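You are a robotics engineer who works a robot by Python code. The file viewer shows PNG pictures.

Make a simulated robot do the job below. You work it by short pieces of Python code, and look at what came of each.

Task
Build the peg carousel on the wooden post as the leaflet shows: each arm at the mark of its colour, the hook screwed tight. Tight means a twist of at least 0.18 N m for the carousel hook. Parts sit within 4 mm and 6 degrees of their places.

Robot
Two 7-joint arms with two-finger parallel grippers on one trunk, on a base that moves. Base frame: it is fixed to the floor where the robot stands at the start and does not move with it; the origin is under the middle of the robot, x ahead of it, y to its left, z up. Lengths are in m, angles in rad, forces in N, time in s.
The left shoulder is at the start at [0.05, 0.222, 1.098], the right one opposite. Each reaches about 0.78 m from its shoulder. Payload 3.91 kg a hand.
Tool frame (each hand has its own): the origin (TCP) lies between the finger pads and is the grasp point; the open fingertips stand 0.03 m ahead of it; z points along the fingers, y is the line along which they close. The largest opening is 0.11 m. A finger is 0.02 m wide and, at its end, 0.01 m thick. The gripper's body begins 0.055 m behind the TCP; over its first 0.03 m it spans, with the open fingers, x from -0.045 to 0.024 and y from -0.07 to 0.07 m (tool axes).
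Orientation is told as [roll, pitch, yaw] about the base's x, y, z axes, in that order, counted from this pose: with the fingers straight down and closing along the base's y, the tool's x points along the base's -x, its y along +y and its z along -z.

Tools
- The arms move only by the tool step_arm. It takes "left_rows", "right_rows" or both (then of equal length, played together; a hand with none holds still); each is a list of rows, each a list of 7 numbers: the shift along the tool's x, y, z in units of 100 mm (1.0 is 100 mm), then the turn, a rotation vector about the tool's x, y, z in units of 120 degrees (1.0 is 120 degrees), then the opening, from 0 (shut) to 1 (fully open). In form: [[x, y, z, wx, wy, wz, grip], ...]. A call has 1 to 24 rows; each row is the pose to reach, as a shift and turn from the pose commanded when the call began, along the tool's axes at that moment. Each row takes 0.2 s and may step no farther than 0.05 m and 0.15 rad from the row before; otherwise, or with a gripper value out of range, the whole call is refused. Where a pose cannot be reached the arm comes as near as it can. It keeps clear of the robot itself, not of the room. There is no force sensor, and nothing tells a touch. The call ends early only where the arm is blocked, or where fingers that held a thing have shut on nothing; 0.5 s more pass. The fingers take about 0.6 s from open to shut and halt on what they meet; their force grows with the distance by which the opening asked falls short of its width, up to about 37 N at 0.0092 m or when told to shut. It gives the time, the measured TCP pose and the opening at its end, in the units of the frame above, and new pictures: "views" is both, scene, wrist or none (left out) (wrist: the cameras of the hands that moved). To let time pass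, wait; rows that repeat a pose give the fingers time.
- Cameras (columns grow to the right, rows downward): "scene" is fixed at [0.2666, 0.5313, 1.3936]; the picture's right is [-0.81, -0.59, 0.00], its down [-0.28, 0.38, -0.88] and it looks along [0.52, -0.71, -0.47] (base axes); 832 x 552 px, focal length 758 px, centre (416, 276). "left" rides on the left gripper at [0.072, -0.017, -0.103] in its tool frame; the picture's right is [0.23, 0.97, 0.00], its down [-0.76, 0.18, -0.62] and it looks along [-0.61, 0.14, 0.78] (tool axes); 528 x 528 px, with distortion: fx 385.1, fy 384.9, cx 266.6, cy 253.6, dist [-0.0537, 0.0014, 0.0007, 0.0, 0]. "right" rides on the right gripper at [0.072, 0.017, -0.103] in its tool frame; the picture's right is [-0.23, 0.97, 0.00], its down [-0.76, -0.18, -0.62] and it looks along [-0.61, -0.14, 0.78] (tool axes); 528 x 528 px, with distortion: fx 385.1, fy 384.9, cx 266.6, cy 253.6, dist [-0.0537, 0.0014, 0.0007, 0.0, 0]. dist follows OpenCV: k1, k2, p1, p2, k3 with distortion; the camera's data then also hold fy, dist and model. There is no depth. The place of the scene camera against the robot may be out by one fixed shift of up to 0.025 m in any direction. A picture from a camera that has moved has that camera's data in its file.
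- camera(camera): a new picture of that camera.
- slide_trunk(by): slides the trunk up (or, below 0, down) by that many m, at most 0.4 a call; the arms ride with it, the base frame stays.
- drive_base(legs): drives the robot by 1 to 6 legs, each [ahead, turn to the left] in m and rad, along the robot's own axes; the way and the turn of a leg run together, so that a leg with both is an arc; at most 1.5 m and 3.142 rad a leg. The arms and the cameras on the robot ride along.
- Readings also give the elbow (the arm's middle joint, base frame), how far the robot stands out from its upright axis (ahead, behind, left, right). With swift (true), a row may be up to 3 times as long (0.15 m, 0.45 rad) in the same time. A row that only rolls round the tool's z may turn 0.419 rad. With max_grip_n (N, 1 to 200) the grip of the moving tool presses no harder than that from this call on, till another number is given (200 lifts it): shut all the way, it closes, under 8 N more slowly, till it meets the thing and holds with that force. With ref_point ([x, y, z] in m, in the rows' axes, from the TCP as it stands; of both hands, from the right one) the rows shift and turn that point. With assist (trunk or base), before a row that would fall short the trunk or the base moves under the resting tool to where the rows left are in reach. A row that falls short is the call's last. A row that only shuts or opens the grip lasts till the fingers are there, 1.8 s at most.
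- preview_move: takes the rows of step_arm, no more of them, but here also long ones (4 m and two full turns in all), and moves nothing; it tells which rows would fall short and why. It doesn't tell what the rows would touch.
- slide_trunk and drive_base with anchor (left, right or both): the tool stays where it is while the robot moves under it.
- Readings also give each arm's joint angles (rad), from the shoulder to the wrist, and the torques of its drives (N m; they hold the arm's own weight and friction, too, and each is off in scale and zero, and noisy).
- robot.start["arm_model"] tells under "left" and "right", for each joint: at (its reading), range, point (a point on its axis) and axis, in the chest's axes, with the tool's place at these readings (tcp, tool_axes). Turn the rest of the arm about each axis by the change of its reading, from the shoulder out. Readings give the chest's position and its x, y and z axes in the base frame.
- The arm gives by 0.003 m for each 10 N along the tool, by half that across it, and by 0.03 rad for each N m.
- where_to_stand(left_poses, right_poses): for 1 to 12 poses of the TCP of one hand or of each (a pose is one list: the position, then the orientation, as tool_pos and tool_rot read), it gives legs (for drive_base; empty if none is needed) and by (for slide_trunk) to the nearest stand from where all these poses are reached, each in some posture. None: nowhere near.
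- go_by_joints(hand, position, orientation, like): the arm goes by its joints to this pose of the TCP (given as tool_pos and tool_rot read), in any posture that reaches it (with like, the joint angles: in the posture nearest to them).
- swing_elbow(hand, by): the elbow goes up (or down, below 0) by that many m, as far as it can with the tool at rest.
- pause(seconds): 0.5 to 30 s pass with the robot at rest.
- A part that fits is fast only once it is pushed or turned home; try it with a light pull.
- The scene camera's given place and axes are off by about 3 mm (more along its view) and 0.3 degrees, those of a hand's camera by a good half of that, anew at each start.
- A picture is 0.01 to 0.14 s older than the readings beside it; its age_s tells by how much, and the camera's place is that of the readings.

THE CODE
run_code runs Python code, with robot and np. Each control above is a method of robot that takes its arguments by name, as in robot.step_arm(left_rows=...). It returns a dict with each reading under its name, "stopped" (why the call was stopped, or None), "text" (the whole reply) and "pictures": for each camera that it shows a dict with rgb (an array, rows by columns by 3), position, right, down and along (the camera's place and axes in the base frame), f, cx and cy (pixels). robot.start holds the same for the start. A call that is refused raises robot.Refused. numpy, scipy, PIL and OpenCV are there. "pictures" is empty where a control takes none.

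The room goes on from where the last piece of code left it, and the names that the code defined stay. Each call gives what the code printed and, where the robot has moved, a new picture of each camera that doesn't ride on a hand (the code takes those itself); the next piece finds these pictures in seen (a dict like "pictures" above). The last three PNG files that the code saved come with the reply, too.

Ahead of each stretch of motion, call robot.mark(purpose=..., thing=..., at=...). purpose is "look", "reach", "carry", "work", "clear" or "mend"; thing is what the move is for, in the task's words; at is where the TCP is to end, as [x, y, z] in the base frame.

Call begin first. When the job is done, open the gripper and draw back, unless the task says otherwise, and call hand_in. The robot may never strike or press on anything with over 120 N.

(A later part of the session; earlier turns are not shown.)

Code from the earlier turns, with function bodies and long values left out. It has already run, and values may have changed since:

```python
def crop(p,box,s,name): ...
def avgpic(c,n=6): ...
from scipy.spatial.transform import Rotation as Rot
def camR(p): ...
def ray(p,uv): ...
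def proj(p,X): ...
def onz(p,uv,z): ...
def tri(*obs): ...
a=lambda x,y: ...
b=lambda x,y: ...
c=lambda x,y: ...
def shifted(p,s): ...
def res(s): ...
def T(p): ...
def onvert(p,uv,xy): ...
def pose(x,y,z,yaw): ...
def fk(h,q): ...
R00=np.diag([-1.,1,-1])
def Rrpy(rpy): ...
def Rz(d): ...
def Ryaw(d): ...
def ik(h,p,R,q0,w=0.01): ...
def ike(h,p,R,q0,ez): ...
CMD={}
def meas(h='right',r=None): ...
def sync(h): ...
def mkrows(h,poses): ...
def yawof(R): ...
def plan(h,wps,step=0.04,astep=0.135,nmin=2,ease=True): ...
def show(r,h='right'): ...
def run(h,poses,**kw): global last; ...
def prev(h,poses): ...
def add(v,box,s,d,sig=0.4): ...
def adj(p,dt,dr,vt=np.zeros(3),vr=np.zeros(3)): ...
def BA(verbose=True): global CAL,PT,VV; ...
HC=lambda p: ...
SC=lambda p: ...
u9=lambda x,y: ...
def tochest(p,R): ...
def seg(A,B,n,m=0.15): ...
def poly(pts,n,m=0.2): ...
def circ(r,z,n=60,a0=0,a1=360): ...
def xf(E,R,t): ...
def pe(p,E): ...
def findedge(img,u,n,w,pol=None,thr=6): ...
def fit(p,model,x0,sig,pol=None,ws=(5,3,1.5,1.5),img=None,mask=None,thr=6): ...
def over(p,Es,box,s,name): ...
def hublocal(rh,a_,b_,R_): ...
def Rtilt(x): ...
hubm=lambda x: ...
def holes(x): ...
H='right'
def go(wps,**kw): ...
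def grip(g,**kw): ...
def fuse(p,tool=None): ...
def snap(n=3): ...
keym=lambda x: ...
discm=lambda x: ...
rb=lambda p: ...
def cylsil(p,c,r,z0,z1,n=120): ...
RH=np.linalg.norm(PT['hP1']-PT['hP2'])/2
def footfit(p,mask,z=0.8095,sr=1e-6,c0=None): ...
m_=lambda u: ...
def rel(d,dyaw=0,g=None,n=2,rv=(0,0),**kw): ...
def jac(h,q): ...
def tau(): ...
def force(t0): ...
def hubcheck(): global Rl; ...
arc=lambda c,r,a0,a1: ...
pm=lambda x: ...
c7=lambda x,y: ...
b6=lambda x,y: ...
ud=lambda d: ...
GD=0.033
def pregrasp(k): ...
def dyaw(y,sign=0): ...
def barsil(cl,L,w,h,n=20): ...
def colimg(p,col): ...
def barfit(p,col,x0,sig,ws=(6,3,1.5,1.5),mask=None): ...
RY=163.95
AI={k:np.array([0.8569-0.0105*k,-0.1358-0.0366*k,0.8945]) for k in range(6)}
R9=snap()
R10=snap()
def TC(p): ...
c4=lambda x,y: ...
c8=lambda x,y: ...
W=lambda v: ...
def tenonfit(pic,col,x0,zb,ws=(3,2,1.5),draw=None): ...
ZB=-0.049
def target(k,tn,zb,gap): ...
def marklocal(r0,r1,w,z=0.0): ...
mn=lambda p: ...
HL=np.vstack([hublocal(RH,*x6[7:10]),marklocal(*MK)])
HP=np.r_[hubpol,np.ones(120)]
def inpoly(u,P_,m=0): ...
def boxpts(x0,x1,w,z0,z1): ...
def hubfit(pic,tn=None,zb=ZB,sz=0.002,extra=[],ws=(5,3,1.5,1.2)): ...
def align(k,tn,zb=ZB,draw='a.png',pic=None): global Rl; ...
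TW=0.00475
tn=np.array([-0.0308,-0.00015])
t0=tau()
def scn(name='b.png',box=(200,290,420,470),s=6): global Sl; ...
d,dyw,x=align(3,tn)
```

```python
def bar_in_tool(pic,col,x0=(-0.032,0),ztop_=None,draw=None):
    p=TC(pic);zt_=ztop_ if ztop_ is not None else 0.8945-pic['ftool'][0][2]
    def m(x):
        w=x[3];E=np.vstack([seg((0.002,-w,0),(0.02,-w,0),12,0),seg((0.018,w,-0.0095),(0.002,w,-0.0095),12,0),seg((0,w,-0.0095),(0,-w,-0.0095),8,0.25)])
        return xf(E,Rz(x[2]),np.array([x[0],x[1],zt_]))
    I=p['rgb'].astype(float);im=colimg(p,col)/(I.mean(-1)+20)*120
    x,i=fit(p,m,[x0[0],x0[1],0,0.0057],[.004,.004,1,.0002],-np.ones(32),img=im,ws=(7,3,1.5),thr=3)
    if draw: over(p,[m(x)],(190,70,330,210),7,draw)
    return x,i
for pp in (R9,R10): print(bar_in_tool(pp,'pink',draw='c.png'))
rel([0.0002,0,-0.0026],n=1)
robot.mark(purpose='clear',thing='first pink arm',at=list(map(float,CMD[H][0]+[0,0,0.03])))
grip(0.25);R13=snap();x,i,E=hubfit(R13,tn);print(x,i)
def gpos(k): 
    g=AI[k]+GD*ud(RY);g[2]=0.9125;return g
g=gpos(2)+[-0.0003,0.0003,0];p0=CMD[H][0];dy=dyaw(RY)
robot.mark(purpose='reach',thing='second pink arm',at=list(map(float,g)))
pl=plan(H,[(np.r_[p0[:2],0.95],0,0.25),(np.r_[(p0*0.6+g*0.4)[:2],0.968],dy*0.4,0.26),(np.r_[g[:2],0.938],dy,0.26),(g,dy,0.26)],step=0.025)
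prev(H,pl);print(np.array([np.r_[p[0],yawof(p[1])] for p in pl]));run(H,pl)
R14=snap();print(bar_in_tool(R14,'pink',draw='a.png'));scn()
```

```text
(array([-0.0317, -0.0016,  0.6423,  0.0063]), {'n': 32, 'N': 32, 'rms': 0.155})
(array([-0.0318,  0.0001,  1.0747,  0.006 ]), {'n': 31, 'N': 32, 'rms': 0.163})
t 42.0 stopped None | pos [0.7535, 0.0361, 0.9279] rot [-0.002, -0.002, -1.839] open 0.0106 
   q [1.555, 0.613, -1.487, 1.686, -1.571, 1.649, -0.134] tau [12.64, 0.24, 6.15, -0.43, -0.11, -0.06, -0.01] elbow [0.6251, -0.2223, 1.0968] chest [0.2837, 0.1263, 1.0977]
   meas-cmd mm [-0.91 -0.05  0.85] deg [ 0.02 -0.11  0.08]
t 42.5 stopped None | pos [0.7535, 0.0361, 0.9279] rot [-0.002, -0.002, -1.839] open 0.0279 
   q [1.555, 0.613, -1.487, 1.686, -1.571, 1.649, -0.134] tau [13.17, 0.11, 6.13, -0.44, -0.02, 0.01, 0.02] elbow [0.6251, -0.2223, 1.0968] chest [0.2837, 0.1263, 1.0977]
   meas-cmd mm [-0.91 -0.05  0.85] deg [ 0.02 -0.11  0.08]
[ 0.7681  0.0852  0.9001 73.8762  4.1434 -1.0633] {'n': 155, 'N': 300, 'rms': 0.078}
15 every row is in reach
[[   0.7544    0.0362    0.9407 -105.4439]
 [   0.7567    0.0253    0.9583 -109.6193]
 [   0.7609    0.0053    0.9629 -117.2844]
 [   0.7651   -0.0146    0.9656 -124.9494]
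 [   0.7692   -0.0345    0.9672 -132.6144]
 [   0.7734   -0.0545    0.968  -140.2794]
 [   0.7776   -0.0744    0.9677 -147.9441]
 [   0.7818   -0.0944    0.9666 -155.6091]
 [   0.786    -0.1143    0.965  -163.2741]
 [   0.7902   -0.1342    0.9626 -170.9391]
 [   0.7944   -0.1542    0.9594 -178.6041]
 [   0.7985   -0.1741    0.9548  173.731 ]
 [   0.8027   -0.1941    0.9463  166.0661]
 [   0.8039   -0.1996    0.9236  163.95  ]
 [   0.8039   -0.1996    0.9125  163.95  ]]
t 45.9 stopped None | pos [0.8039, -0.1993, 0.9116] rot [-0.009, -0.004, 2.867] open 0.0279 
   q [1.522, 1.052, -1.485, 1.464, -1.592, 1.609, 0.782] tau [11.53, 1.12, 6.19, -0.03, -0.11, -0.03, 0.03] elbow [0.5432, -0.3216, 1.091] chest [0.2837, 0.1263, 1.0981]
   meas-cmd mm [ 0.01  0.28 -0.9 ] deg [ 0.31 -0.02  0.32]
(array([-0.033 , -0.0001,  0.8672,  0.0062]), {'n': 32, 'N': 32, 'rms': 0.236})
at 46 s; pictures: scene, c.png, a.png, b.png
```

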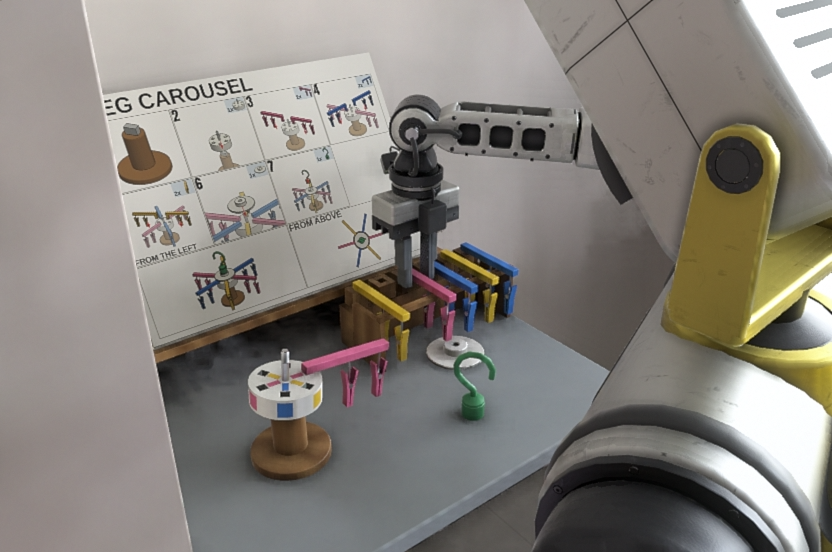

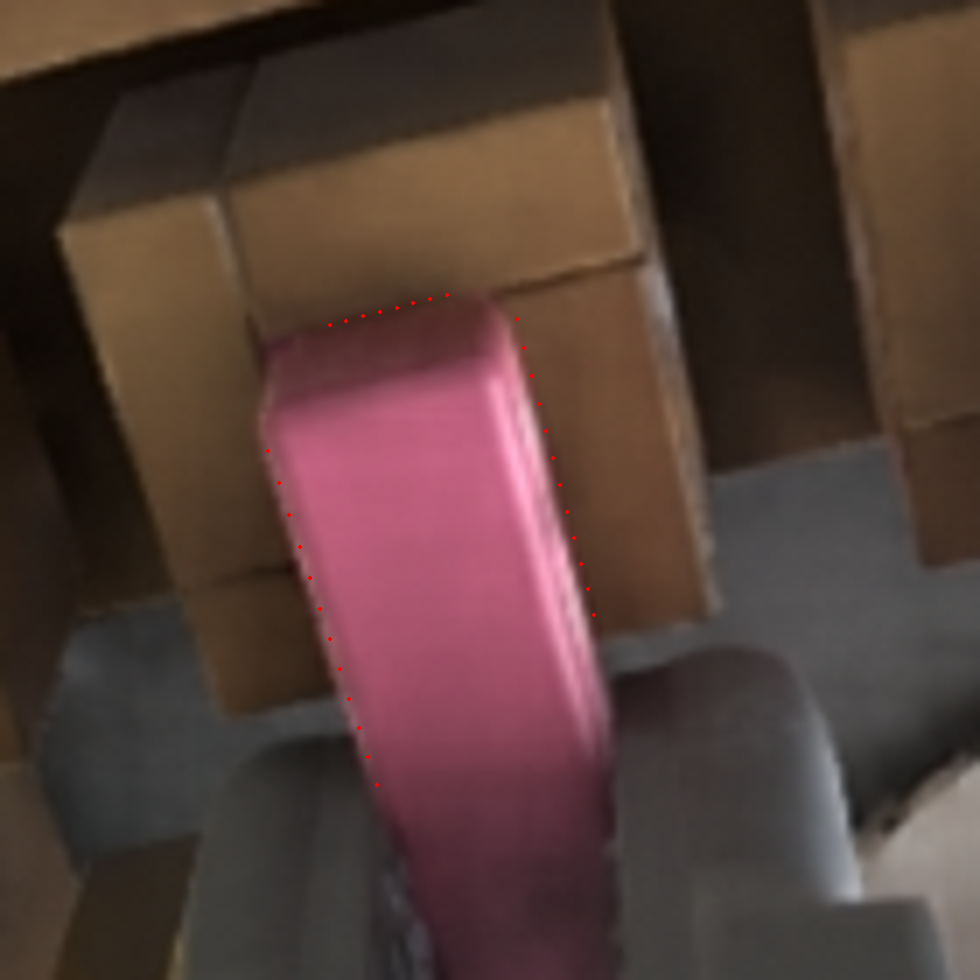

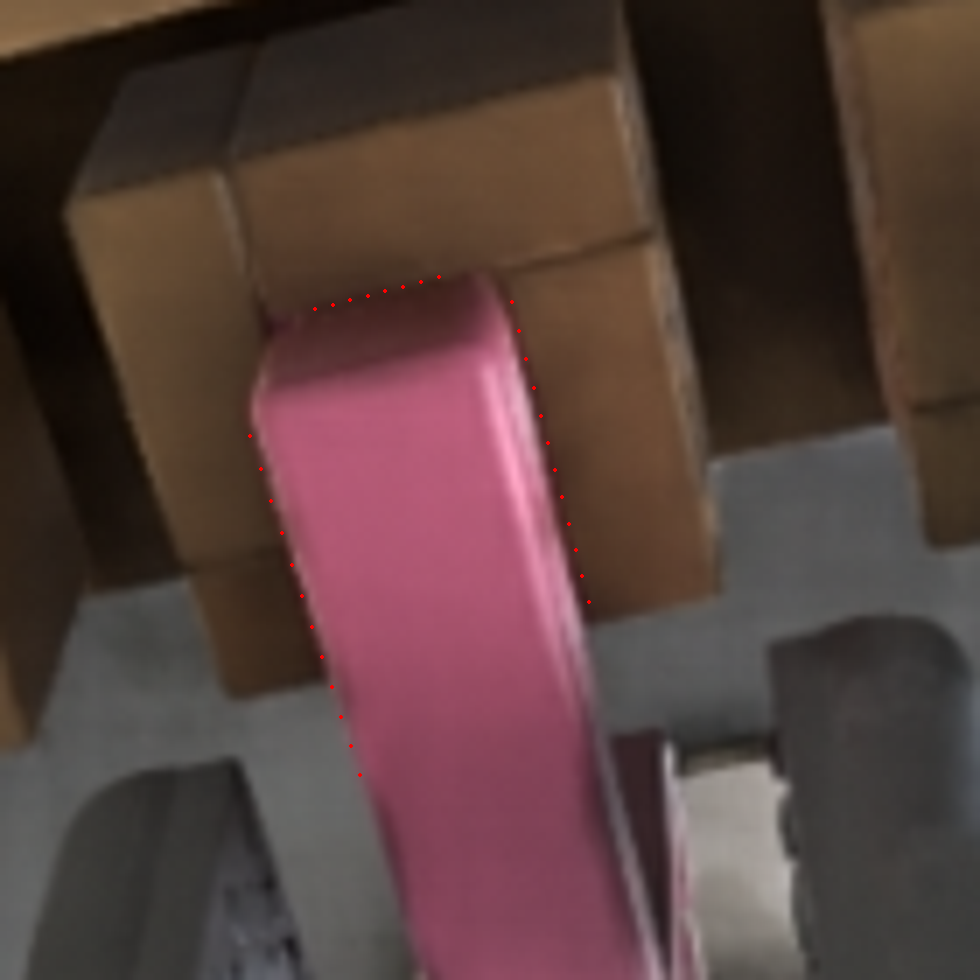

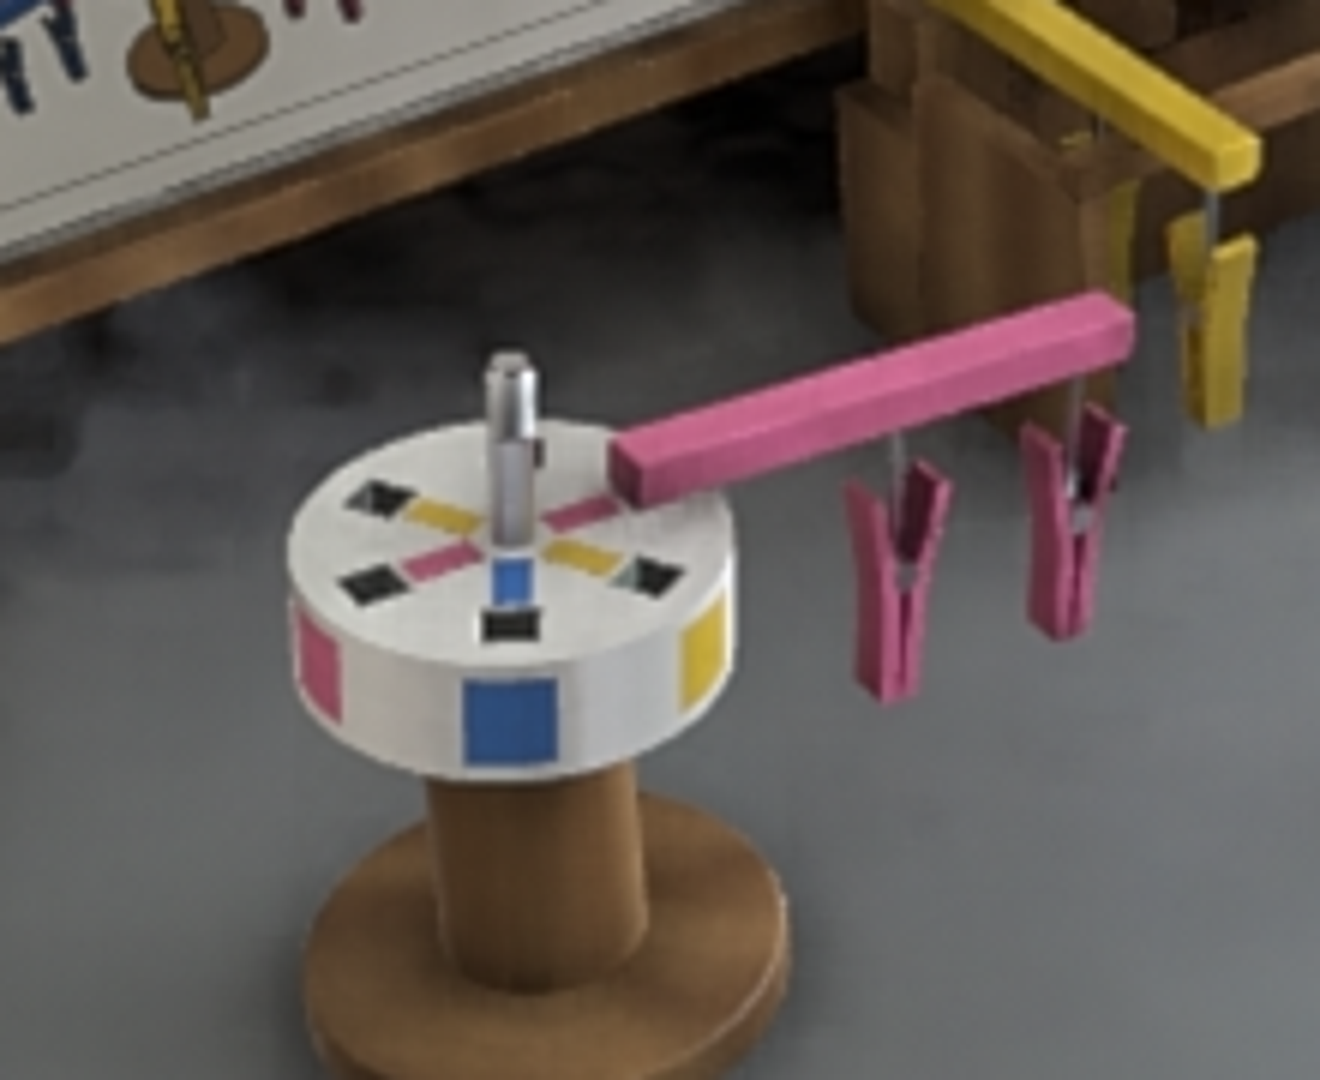

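```python
HT=x.copy()   # tilted hub
grip(0);R15=snap();bt,i=bar_in_tool(R15,'pink');print(bt,i,R15['ftool'][0])
def armpose(hx,k,tn,zb,depth):
    U=Rtilt(hx[3:6])@Rz(60*k)
    return hx[:3]+U@(np.array([RH,0,-depth])-[tn[0]+TW,tn[1],zb]),U@R00
def tilted(pl,Rend,frm=0.4):
    n=len(pl);rv=Rot.from_matrix(Rend@pl[-1][1].T).as_rotvec()
    return [(p,Rot.from_rotvec(rv*np.clip(((j+1)/n-frm)/(0.95-frm),0,1)).as_matrix()@R,g_) for j,(p,R,g_) in enumerate(pl)]
def carry(k,hx,tn,zb,sign,ztr=1.012,off=(0,0,0),via=None,gap=0.004):
    tg,Rt=armpose(hx,k,tn,zb,-gap);tg=tg+off;p0=CMD[H][0];dy=dyaw(yawof(Rt),sign)
    mid=(p0*0.5+tg*0.5)[:2] if via is None else via
    pl=plan(H,[(p0+[0,0,0.082],0,0),(np.r_[mid,ztr],dy*0.5,0),(np.r_[tg[:2],tg[2]+0.045],dy,0),(tg,dy,0)],step=0.028,astep=0.138)
    pl=[(p0+[0,0,0.005],CMD[H][1],0)]+pl
    return tilted(pl,Rt)
tn=np.array([bt[0]+0.001,-0.00015]);zb=0.8945-R15['ftool'][0][2]-0.0303;print(tn,zb)
pl=carry(0,HT,tn,zb,-1,ztr=1.04,off=(-0.0007,0.0005,0),via=(0.765,-0.03))
prev(H,pl);print(np.array([np.r_[p[0],yawof(p[1])] for p in pl]))
```

```text
t 46.5 stopped None | pos [0.8039, -0.1992, 0.9117] rot [-0.006, -0.003, 2.857] open 0.011 
   q [1.522, 1.052, -1.484, 1.466, -1.593, 1.609, 0.791] tau [11.21, 0.53, 6.19, -0.41, -0.06, 0.08, -0.05] elbow [0.5432, -0.3216, 1.091] chest [0.2837, 0.1263, 1.0981]
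   meas-cmd mm [ 0.01  0.38 -0.8 ] deg [ 0.13 -0.03 -0.26]
[-0.0329  0.0005 -0.4416  0.0062] {'n': 32, 'N': 32, 'rms': 0.259} [ 0.8042 -0.1997  0.9128]
[-0.0319 -0.0001] -0.04858255869047879
20 every row is in reach
[[  0.8039  -0.1996   0.9175 163.95  ]
 [  0.8039  -0.1996   0.9274 163.95  ]
 [  0.8039  -0.1996   0.9545 163.95  ]
 [  0.8039  -0.1996   0.9816 163.95  ]
 [  0.8015  -0.1924   1.0059 162.0529]
 [  0.7941  -0.1692   1.0176 155.9336]
 [  0.7867  -0.1442   1.0251 149.3376]
 [  0.7798  -0.1186   1.0307 142.5603]
 [  0.7736  -0.0926   1.035  135.6535]
 [  0.7685  -0.0662   1.0381 128.6187]
 [  0.7653  -0.0393   1.0398 121.4375]
 [  0.7655  -0.0123   1.0396 114.1196]
 [  0.7672   0.0147   1.0377 106.7638]
 [  0.7697   0.0415   1.0347  99.4169]
 [  0.7727   0.0681   1.0305  92.1016]
 [  0.7759   0.0944   1.0247  84.8591]
 [  0.7793   0.1198   1.016   77.8471]
 [  0.7813   0.1341   0.9959  73.8724]
 [  0.7813   0.1341   0.9688  73.8714]
 [  0.7813   0.1341   0.9566  73.8714]]
at 47 s; pictures: scene
```

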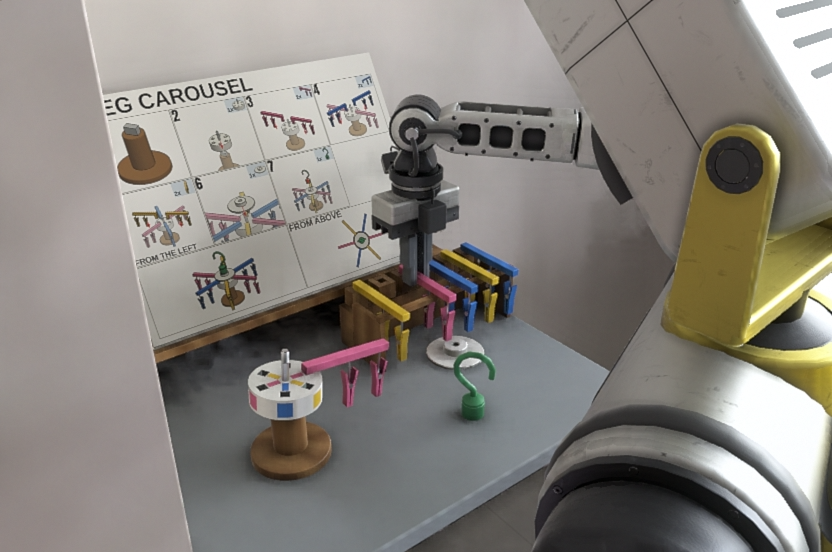

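```python
HUB=np.array([0.7687,0.0872,0.8985,74.2,0,0]);FILLED={3}
pl=carry(0,HT,tn,zb,-1,ztr=1.048,off=(-0.0007,0.0005,0),via=(0.765,-0.02))
r=prev(H,pl+[(*armpose(HT,0,tn,zb,0.008),0),(*armpose(HUB,0,tn,zb,0.021),0)])
def hubfit(pic,tn=None,zb=ZB,sz=0.002,extra=[],ws=(6,3,1.5,1.2),h0=None):
    h0=HT if h0 is None else h0
    p=HC(pic);tp,tR=pic['ftool'];W=lambda v:tp+np.array(v)@(tR@R00).T;Rh=Rtilt(h0[3:6])
    occ=[proj(p,h0[:3]+boxpts(-.004,.004,.004,0,.034)@Rh.T)]+[proj(p,h0[:3]+boxpts(.022,.05,.006,0,.0105)@(Rh@Rz(60*k)).T) for k in FILLED]+list(extra)
    if tn is not None: occ+=[proj(p,W(boxpts(tn[0],tn[0]+.01,.005,zb,zb+.03))),proj(p,W(boxpts(tn[0],.03,.006,zb+.02,zb+.03)))]
    mask=lambda u:~np.any([inpoly(u,o,2) for o in occ],0)
    m=lambda x:xf(HL,Rtilt(x[3:6]),x[:3])
    x,i=fit(p,m,h0[:6],[.005,.005,sz,3,1,1],HP,img=mn(p),mask=mask,ws=ws);return x,i,m(x)
if r.get('every row is in reach') is not None:
    robot.mark(purpose='carry',thing='second pink arm',at=list(map(float,armpose(HUB,0,tn,zb,0.0204)[0])))
    run(H,pl)
    Rl=snap();tf,i=tenonfit(Rl,'pink',tn,zb,draw='c.png');print(tf*1000,i)
    d,dyw,x=align(0,tf[:2],zb,pic=Rl);scn(box=(130,250,410,480),s=5)
```

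```text
22 every row is in reach
t 51.0 stopped None | pos [0.782, 0.1339, 0.9553] rot [0.004, -0.074, 1.287] open 0.011 
   q [1.766, 0.311, -1.705, 1.389, -1.361, 1.461, 3.011] tau [13.8, 0.68, 6.1, -1.27, -0.08, -0.1, 0.0] elbow [0.6438, -0.1355, 1.1537] chest [0.2844, 0.1263, 1.0995]
   meas-cmd mm [ 0.67 -0.25 -1.33] deg [-0.01  0.11 -0.12]
[-31.5436   0.4477   4.6625] {'n': 24, 'N': 24, 'rms': 0.023}
hub [ 0.768   0.0863  0.8995 73.8968  4.3243 -1.3876] {'n': 171, 'N': 300, 'rms': 0.073} 
 hole-foot base mm [ 0.3   1.89 -3.94] tool [ 1.6   0.23 -4.07] dyaw 0.12 tool-cmd [ 1.05 -1.51 -0.56]
at 51 s; pictures: scene, c.png, a.png, b.png
```

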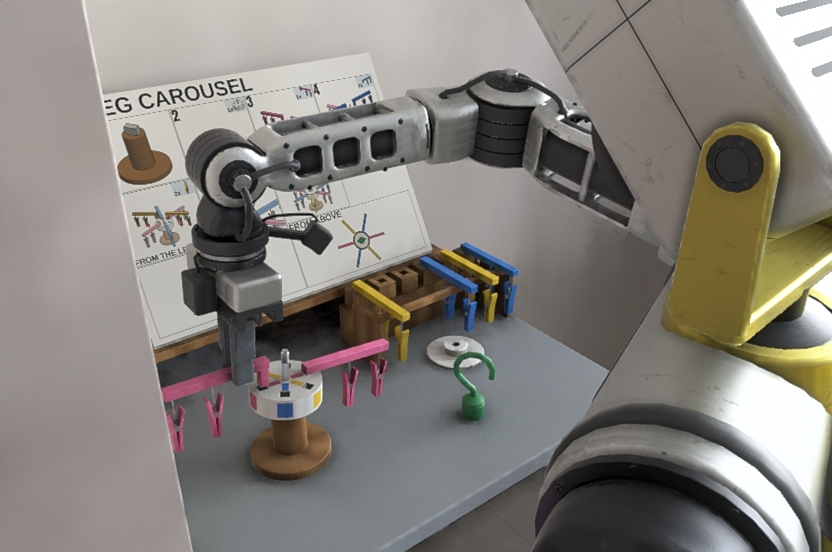

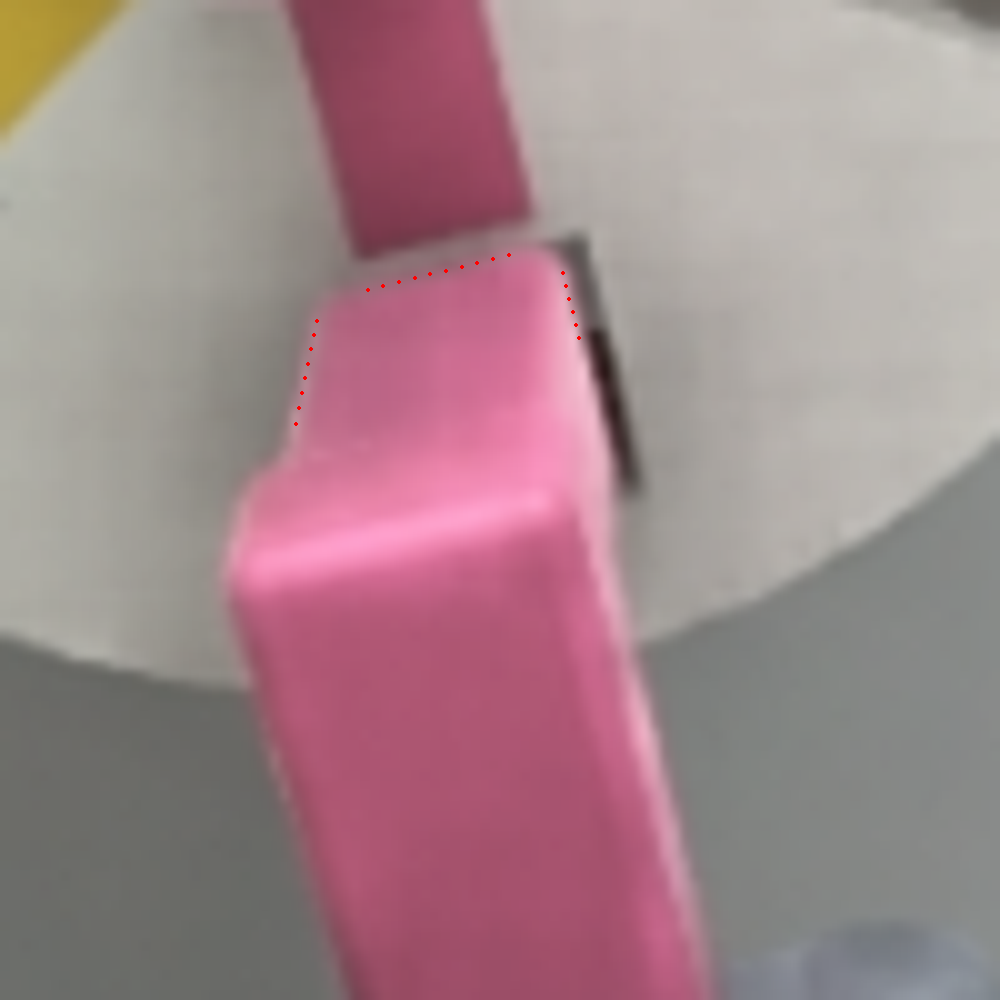

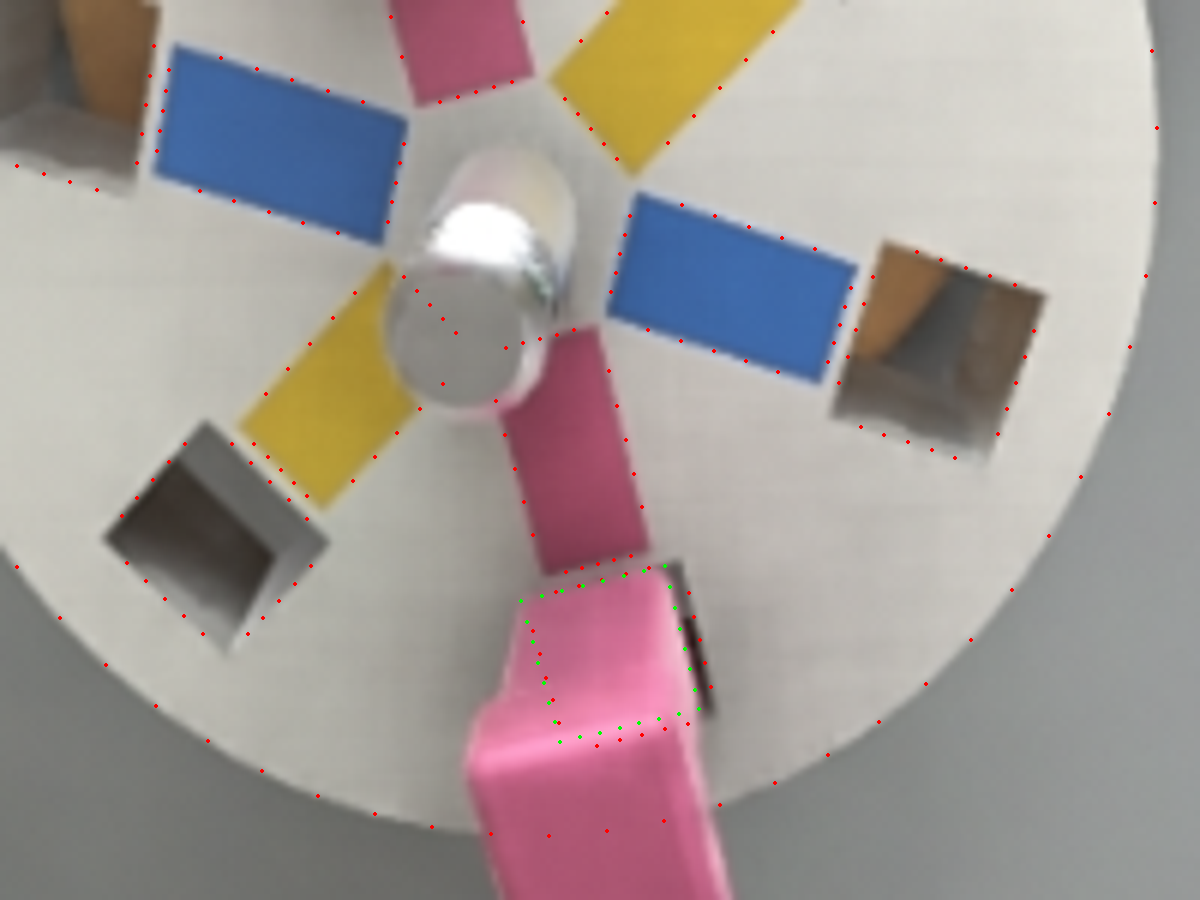

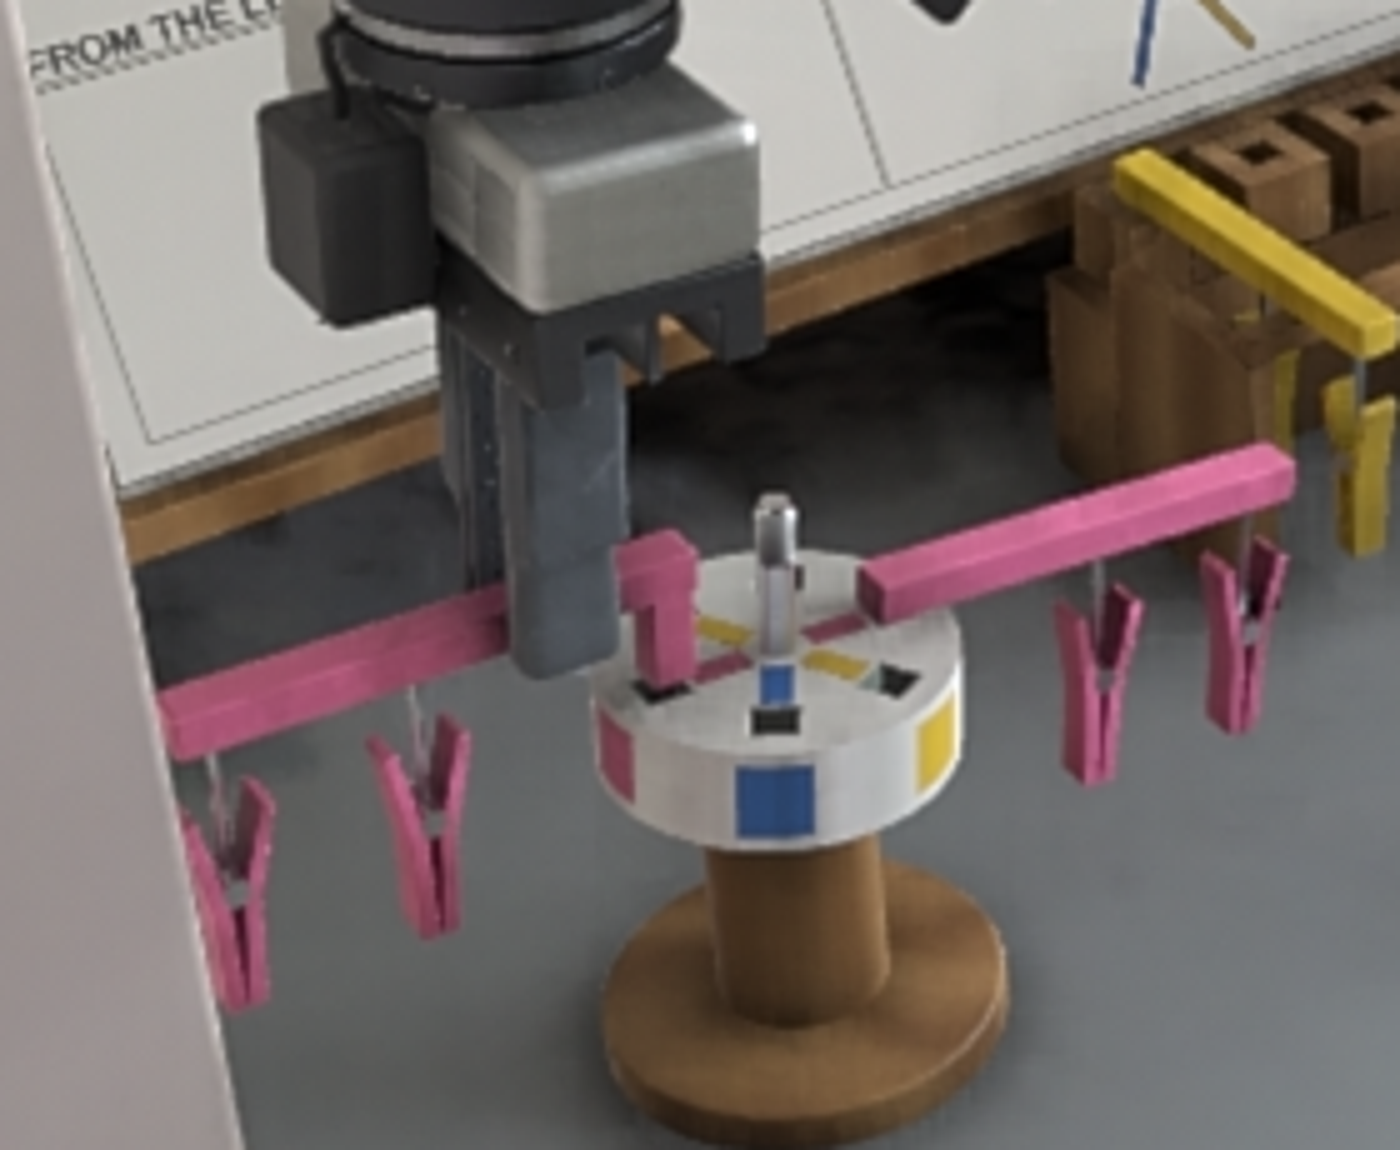

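```python
tn=tf[:2]+[-0.0001,0]
def UU(): return CMD[H][1]@R00
def mouth(k,d,dyw,gain=0.85):
    dt=UU().T@d
    rel(UU()@[dt[0]*gain,dt[1]*gain,min(dt[2]+0.0012,0)],dyw if abs(dyw)>0.4 else 0)
    return align(k,tn,zb)
def enter(k,d,depth=0.006):
    global t0
    dt=UU().T@d;t0=tau()
    rel(UU()@[dt[0]*0.7,dt[1]*0.7,dt[2]-depth]);print('force',force(t0));return align(k,tn,zb,draw='c.png')
d,dyw,x=mouth(0,d,dyw)
if np.abs(UU().T@d)[:2].max()<0.0006: d,dyw,x=enter(0,d,0.004)
```

```text
t 51.8 stopped None | pos [0.7806, 0.1347, 0.9527] rot [0.0, -0.073, 1.291] open 0.011 
   q [1.778, 0.307, -1.731, 1.393, -1.347, 1.44, 3.009] tau [14.37, 0.19, 6.02, -1.58, 0.05, -0.02, 0.0] elbow [0.6441, -0.1325, 1.1532] chest [0.2843, 0.1263, 1.0998]
   meas-cmd mm [-0.97 -1.01 -1.16] deg [-0.13 -0.1   0.09]
hub [ 0.7676  0.0866  0.8997 73.9043  4.1931 -1.4112] {'n': 165, 'N': 300, 'rms': 0.073} 
 hole-foot base mm [ 1.06  0.99 -1.57] tool [ 1.13 -0.74 -1.66] dyaw 0.03 tool-cmd [-0.47 -1.7  -0.06]
at 52 s; pictures: scene, a.png
```

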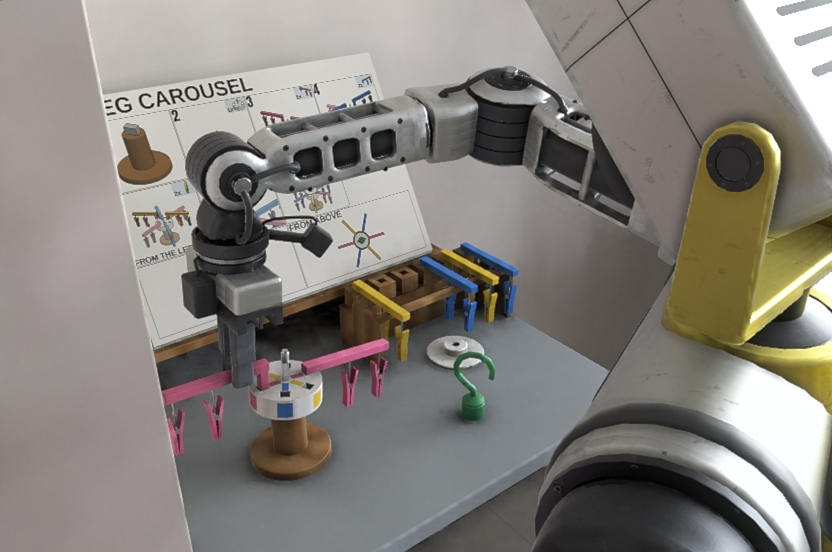

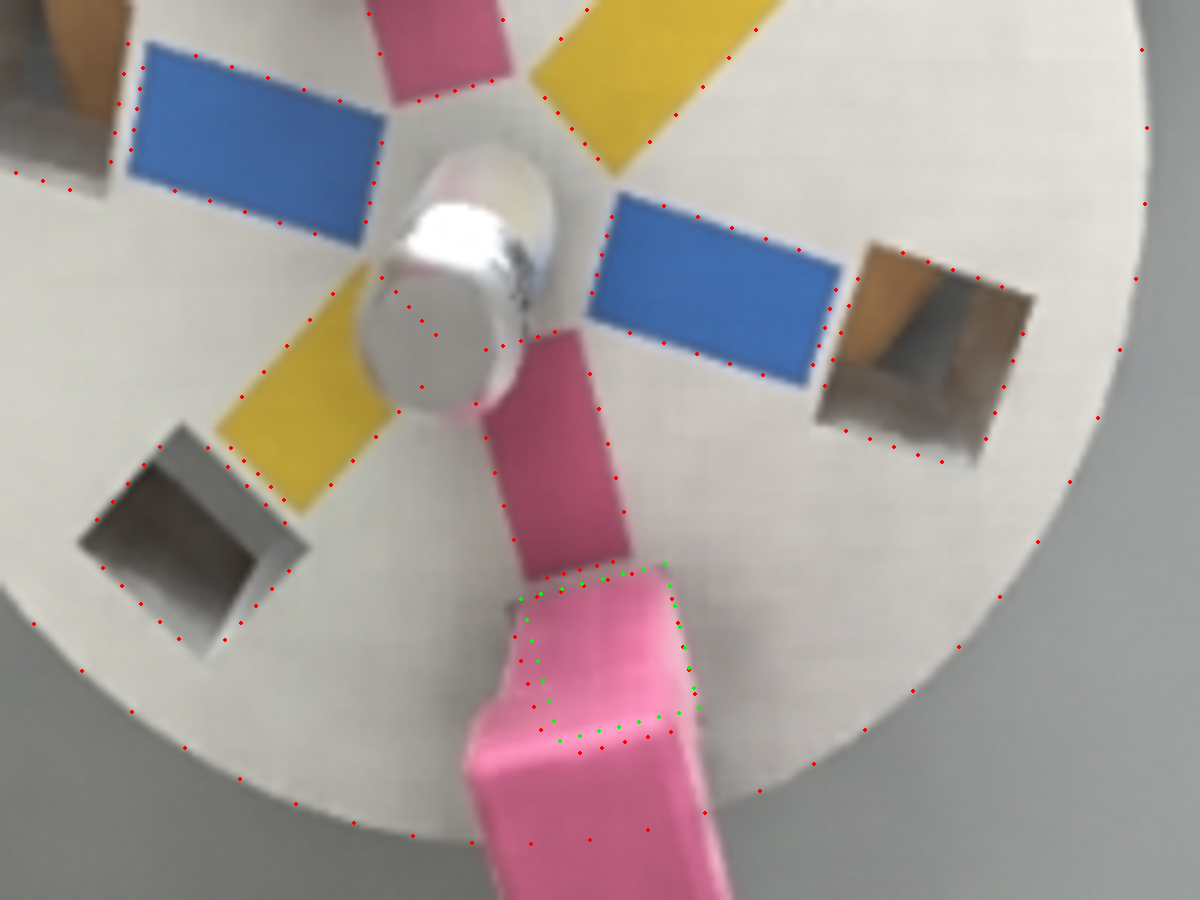

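```python
d,dyw,x=mouth(0,d,dyw,0.9)
if np.abs(UU().T@d)[:2].max()<0.0006: d,dyw,x=enter(0,d,0.004)
```

```text
t 52.3 stopped None | pos [0.7819, 0.1353, 0.9538] rot [0.002, -0.073, 1.291] open 0.011 
   q [1.777, 0.304, -1.731, 1.386, -1.346, 1.442, 3.007] tau [14.05, 0.45, 6.07, -1.48, -0.05, -0.05, 0.03] elbow [0.6443, -0.1303, 1.1572] chest [0.2844, 0.1263, 1.0997]
   meas-cmd mm [-0.61 -1.23  0.32] deg [-0.09  0.01  0.1 ]
hub [ 0.7672  0.0866  0.9001 73.9652  4.2033 -1.4626] {'n': 165, 'N': 300, 'rms': 0.081} 
 hole-foot base mm [ 0.14  0.3  -1.37] tool [ 0.22 -0.05 -1.38] dyaw 0.06 tool-cmd [-0.93 -1.78  0.49]
t 53.1 stopped None | pos [0.7824, 0.1363, 0.9472] rot [0.005, -0.071, 1.29] open 0.011 
   q [1.768, 0.3, -1.737, 1.384, -1.354, 1.431, 3.007] tau [14.26, 0.38, 6.01, -1.76, 0.0, -0.08, -0.02] elbow [0.6459, -0.132, 1.1528] chest [0.2845, 0.1262, 1.0997]
   meas-cmd mm [-0.29 -0.75 -0.92] deg [-0.16  0.21  0.05]
force [ 1.08  0.33  0.15 -0.03  0.21  0.06]
hub [ 0.7677  0.087   0.8999 73.9462  3.2591 -0.7884] {'n': 157, 'N': 300, 'rms': 0.067} 
 hole-foot base mm [-0.08 -0.21  3.73] tool [0.04 0.04 3.73] dyaw 0.07 tool-cmd [-0.29 -1.32  0.01]
at 53 s; pictures: scene, a.png, c.png
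```

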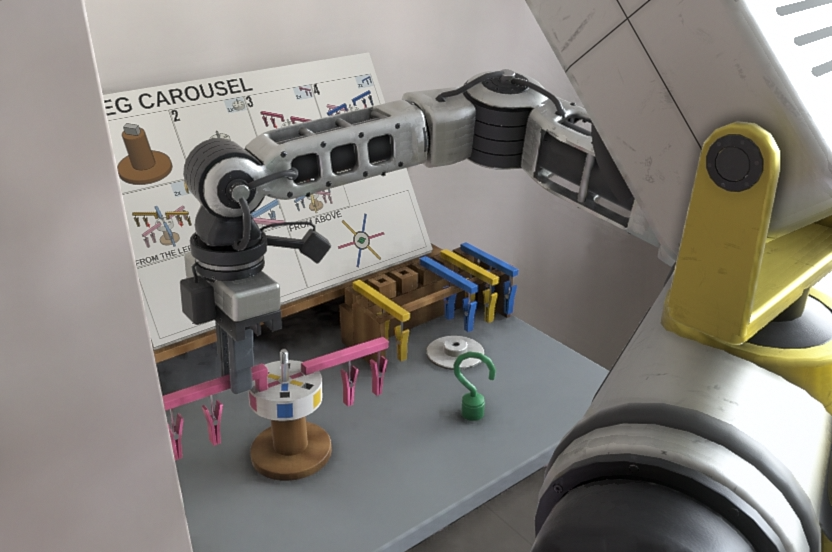

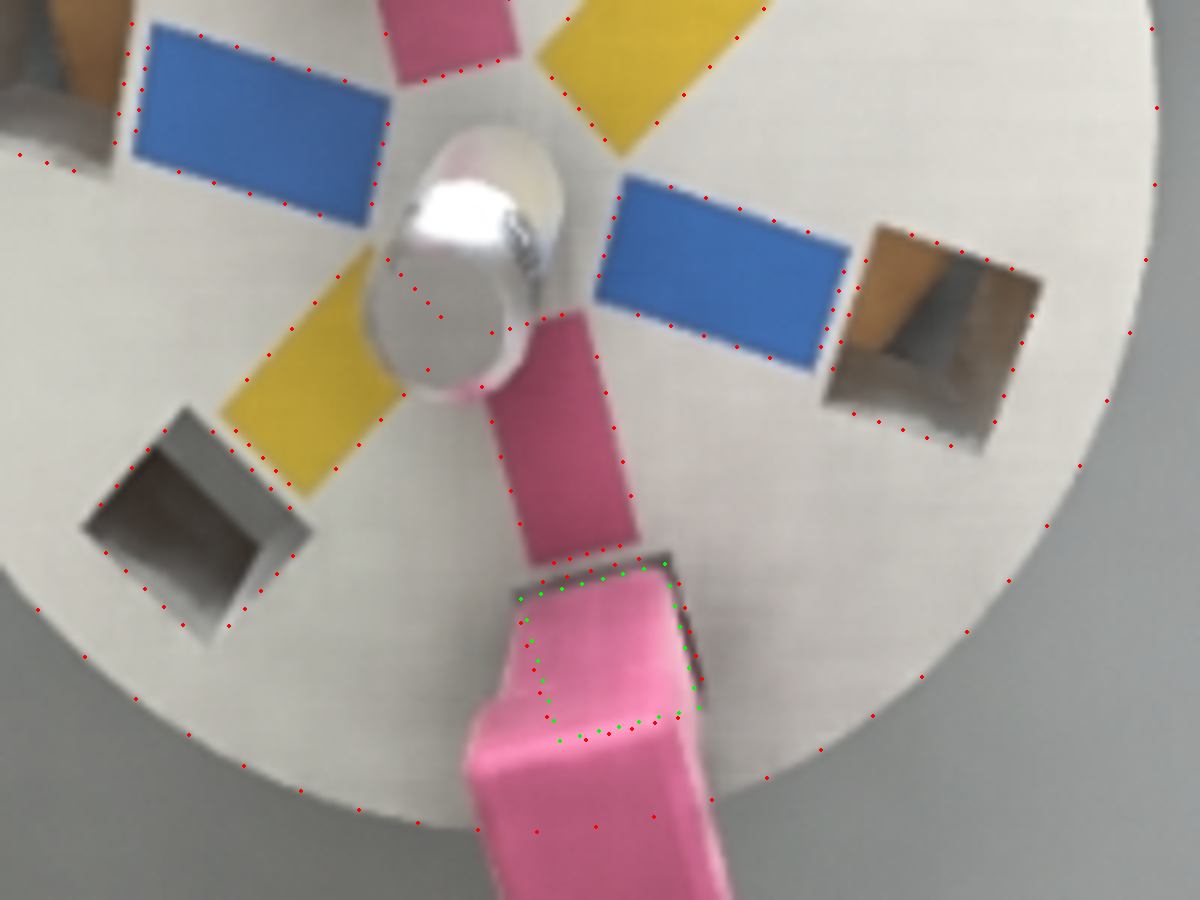

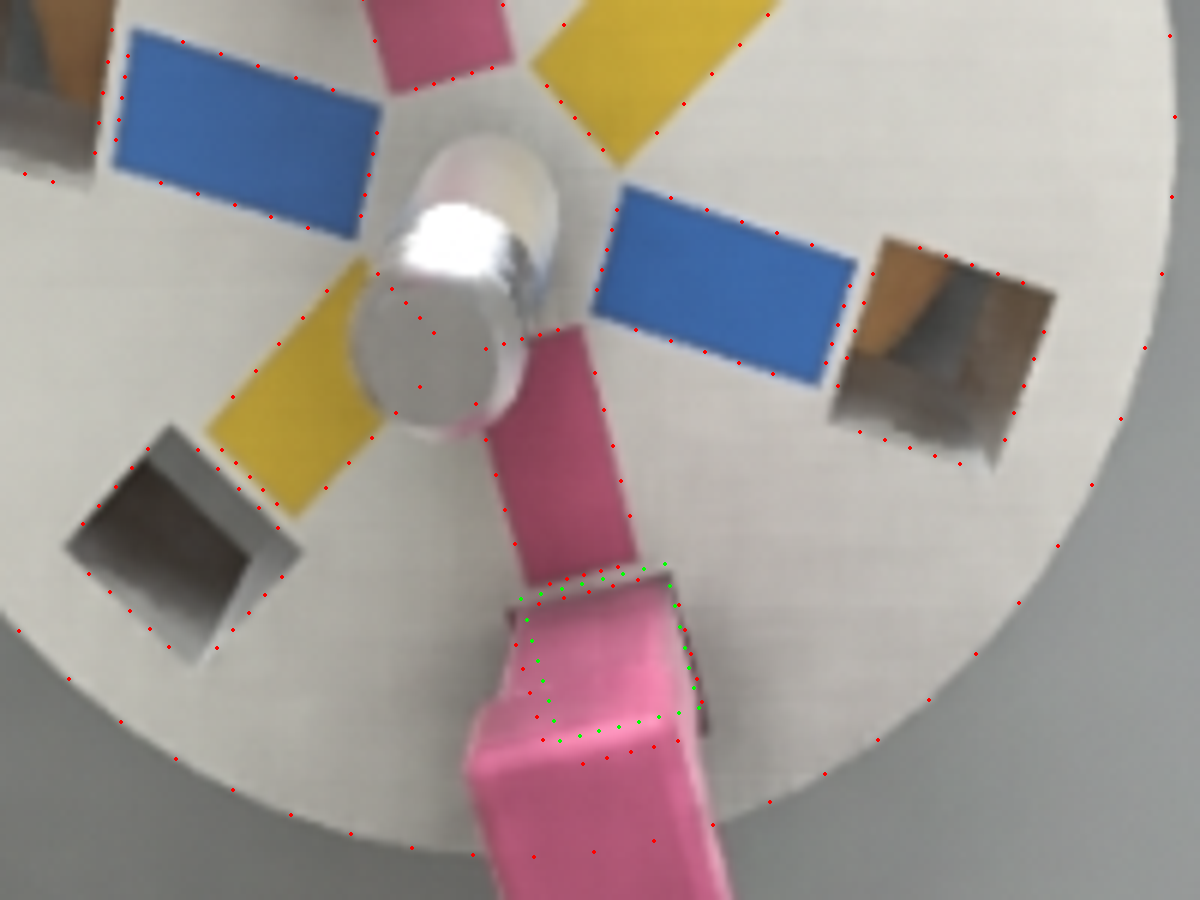

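```python
def seat(k,x,d,hend,extra=0.0015,n=5):
    dep0=(UU().T@d)[2];p0,R0_=CMD[H];pa,Ra=armpose(x,k,tn,zb,dep0)
    foot=lambda p,R:p+R@R00@[tn[0]+TW,tn[1],zb]
    off=foot(p0,R0_)-foot(pa,Ra);Rend=armpose(hend,k,tn,zb,0.02)[1];rv=Rot.from_matrix(Rend@R0_.T).as_rotvec();pl=[]
    for t in np.arange(1,n+1)/n:
        s=min(1,t/0.8);f_=foot(*armpose(x+(hend-x)*s,k,tn,zb,dep0+(0.0204+extra-dep0)*t))+off;R=Rot.from_rotvec(rv*s).as_matrix()@R0_
        pl.append((f_-R@R00@[tn[0]+TW,tn[1],zb],R,0))
    run(H,pl);print('force',force(t0))
def levelled(x):
    h=x.copy();n=Rtilt(x[3:6])[:,2];h[:2]-=0.022*n[:2];h[2]-=0.018*np.hypot(*n[:2]);h[4:6]=0;return h
he=levelled(x);print(he)
robot.mark(purpose='work',thing='second pink arm, pressed home in the hub',at=list(map(float,armpose(he,0,tn,zb,0.0204)[0])))
seat(0,x,d,he);HT=he
d,dyw,x=align(0,tn,zb);scn(box=(130,250,410,480),s=5)
```

```text
[ 0.768   0.0883  0.8988 73.9462  0.      0.    ]
t 54.4 stopped None | pos [0.7838, 0.1399, 0.9271] rot [-0.001, 0.005, 1.292] open 0.011 
   q [1.742, 0.229, -1.773, 1.312, -1.37, 1.463, 3.004] tau [13.7, 0.55, 5.21, -1.15, 0.01, -0.23, 0.06] elbow [0.6485, -0.1118, 1.1477] chest [0.2842, 0.1262, 1.0998]
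   meas-cmd mm [-0.04 -1.83  1.67] deg [-0.29  0.02  0.08]
force [-0.79 -0.54 -2.31  0.2  -0.19 -0.03]
hub [ 0.7688  0.0876  0.8991 73.8989 -0.5127  0.1183] {'n': 159, 'N': 300, 'rms': 0.075} 
 hole-foot base mm [-0.01  0.17 19.8 ] tool [ 0.06  0.01 19.81] dyaw -0.05 tool-cmd [ 0.4  -1.98  2.06]
at 54 s; pictures: scene, a.png, b.png
```

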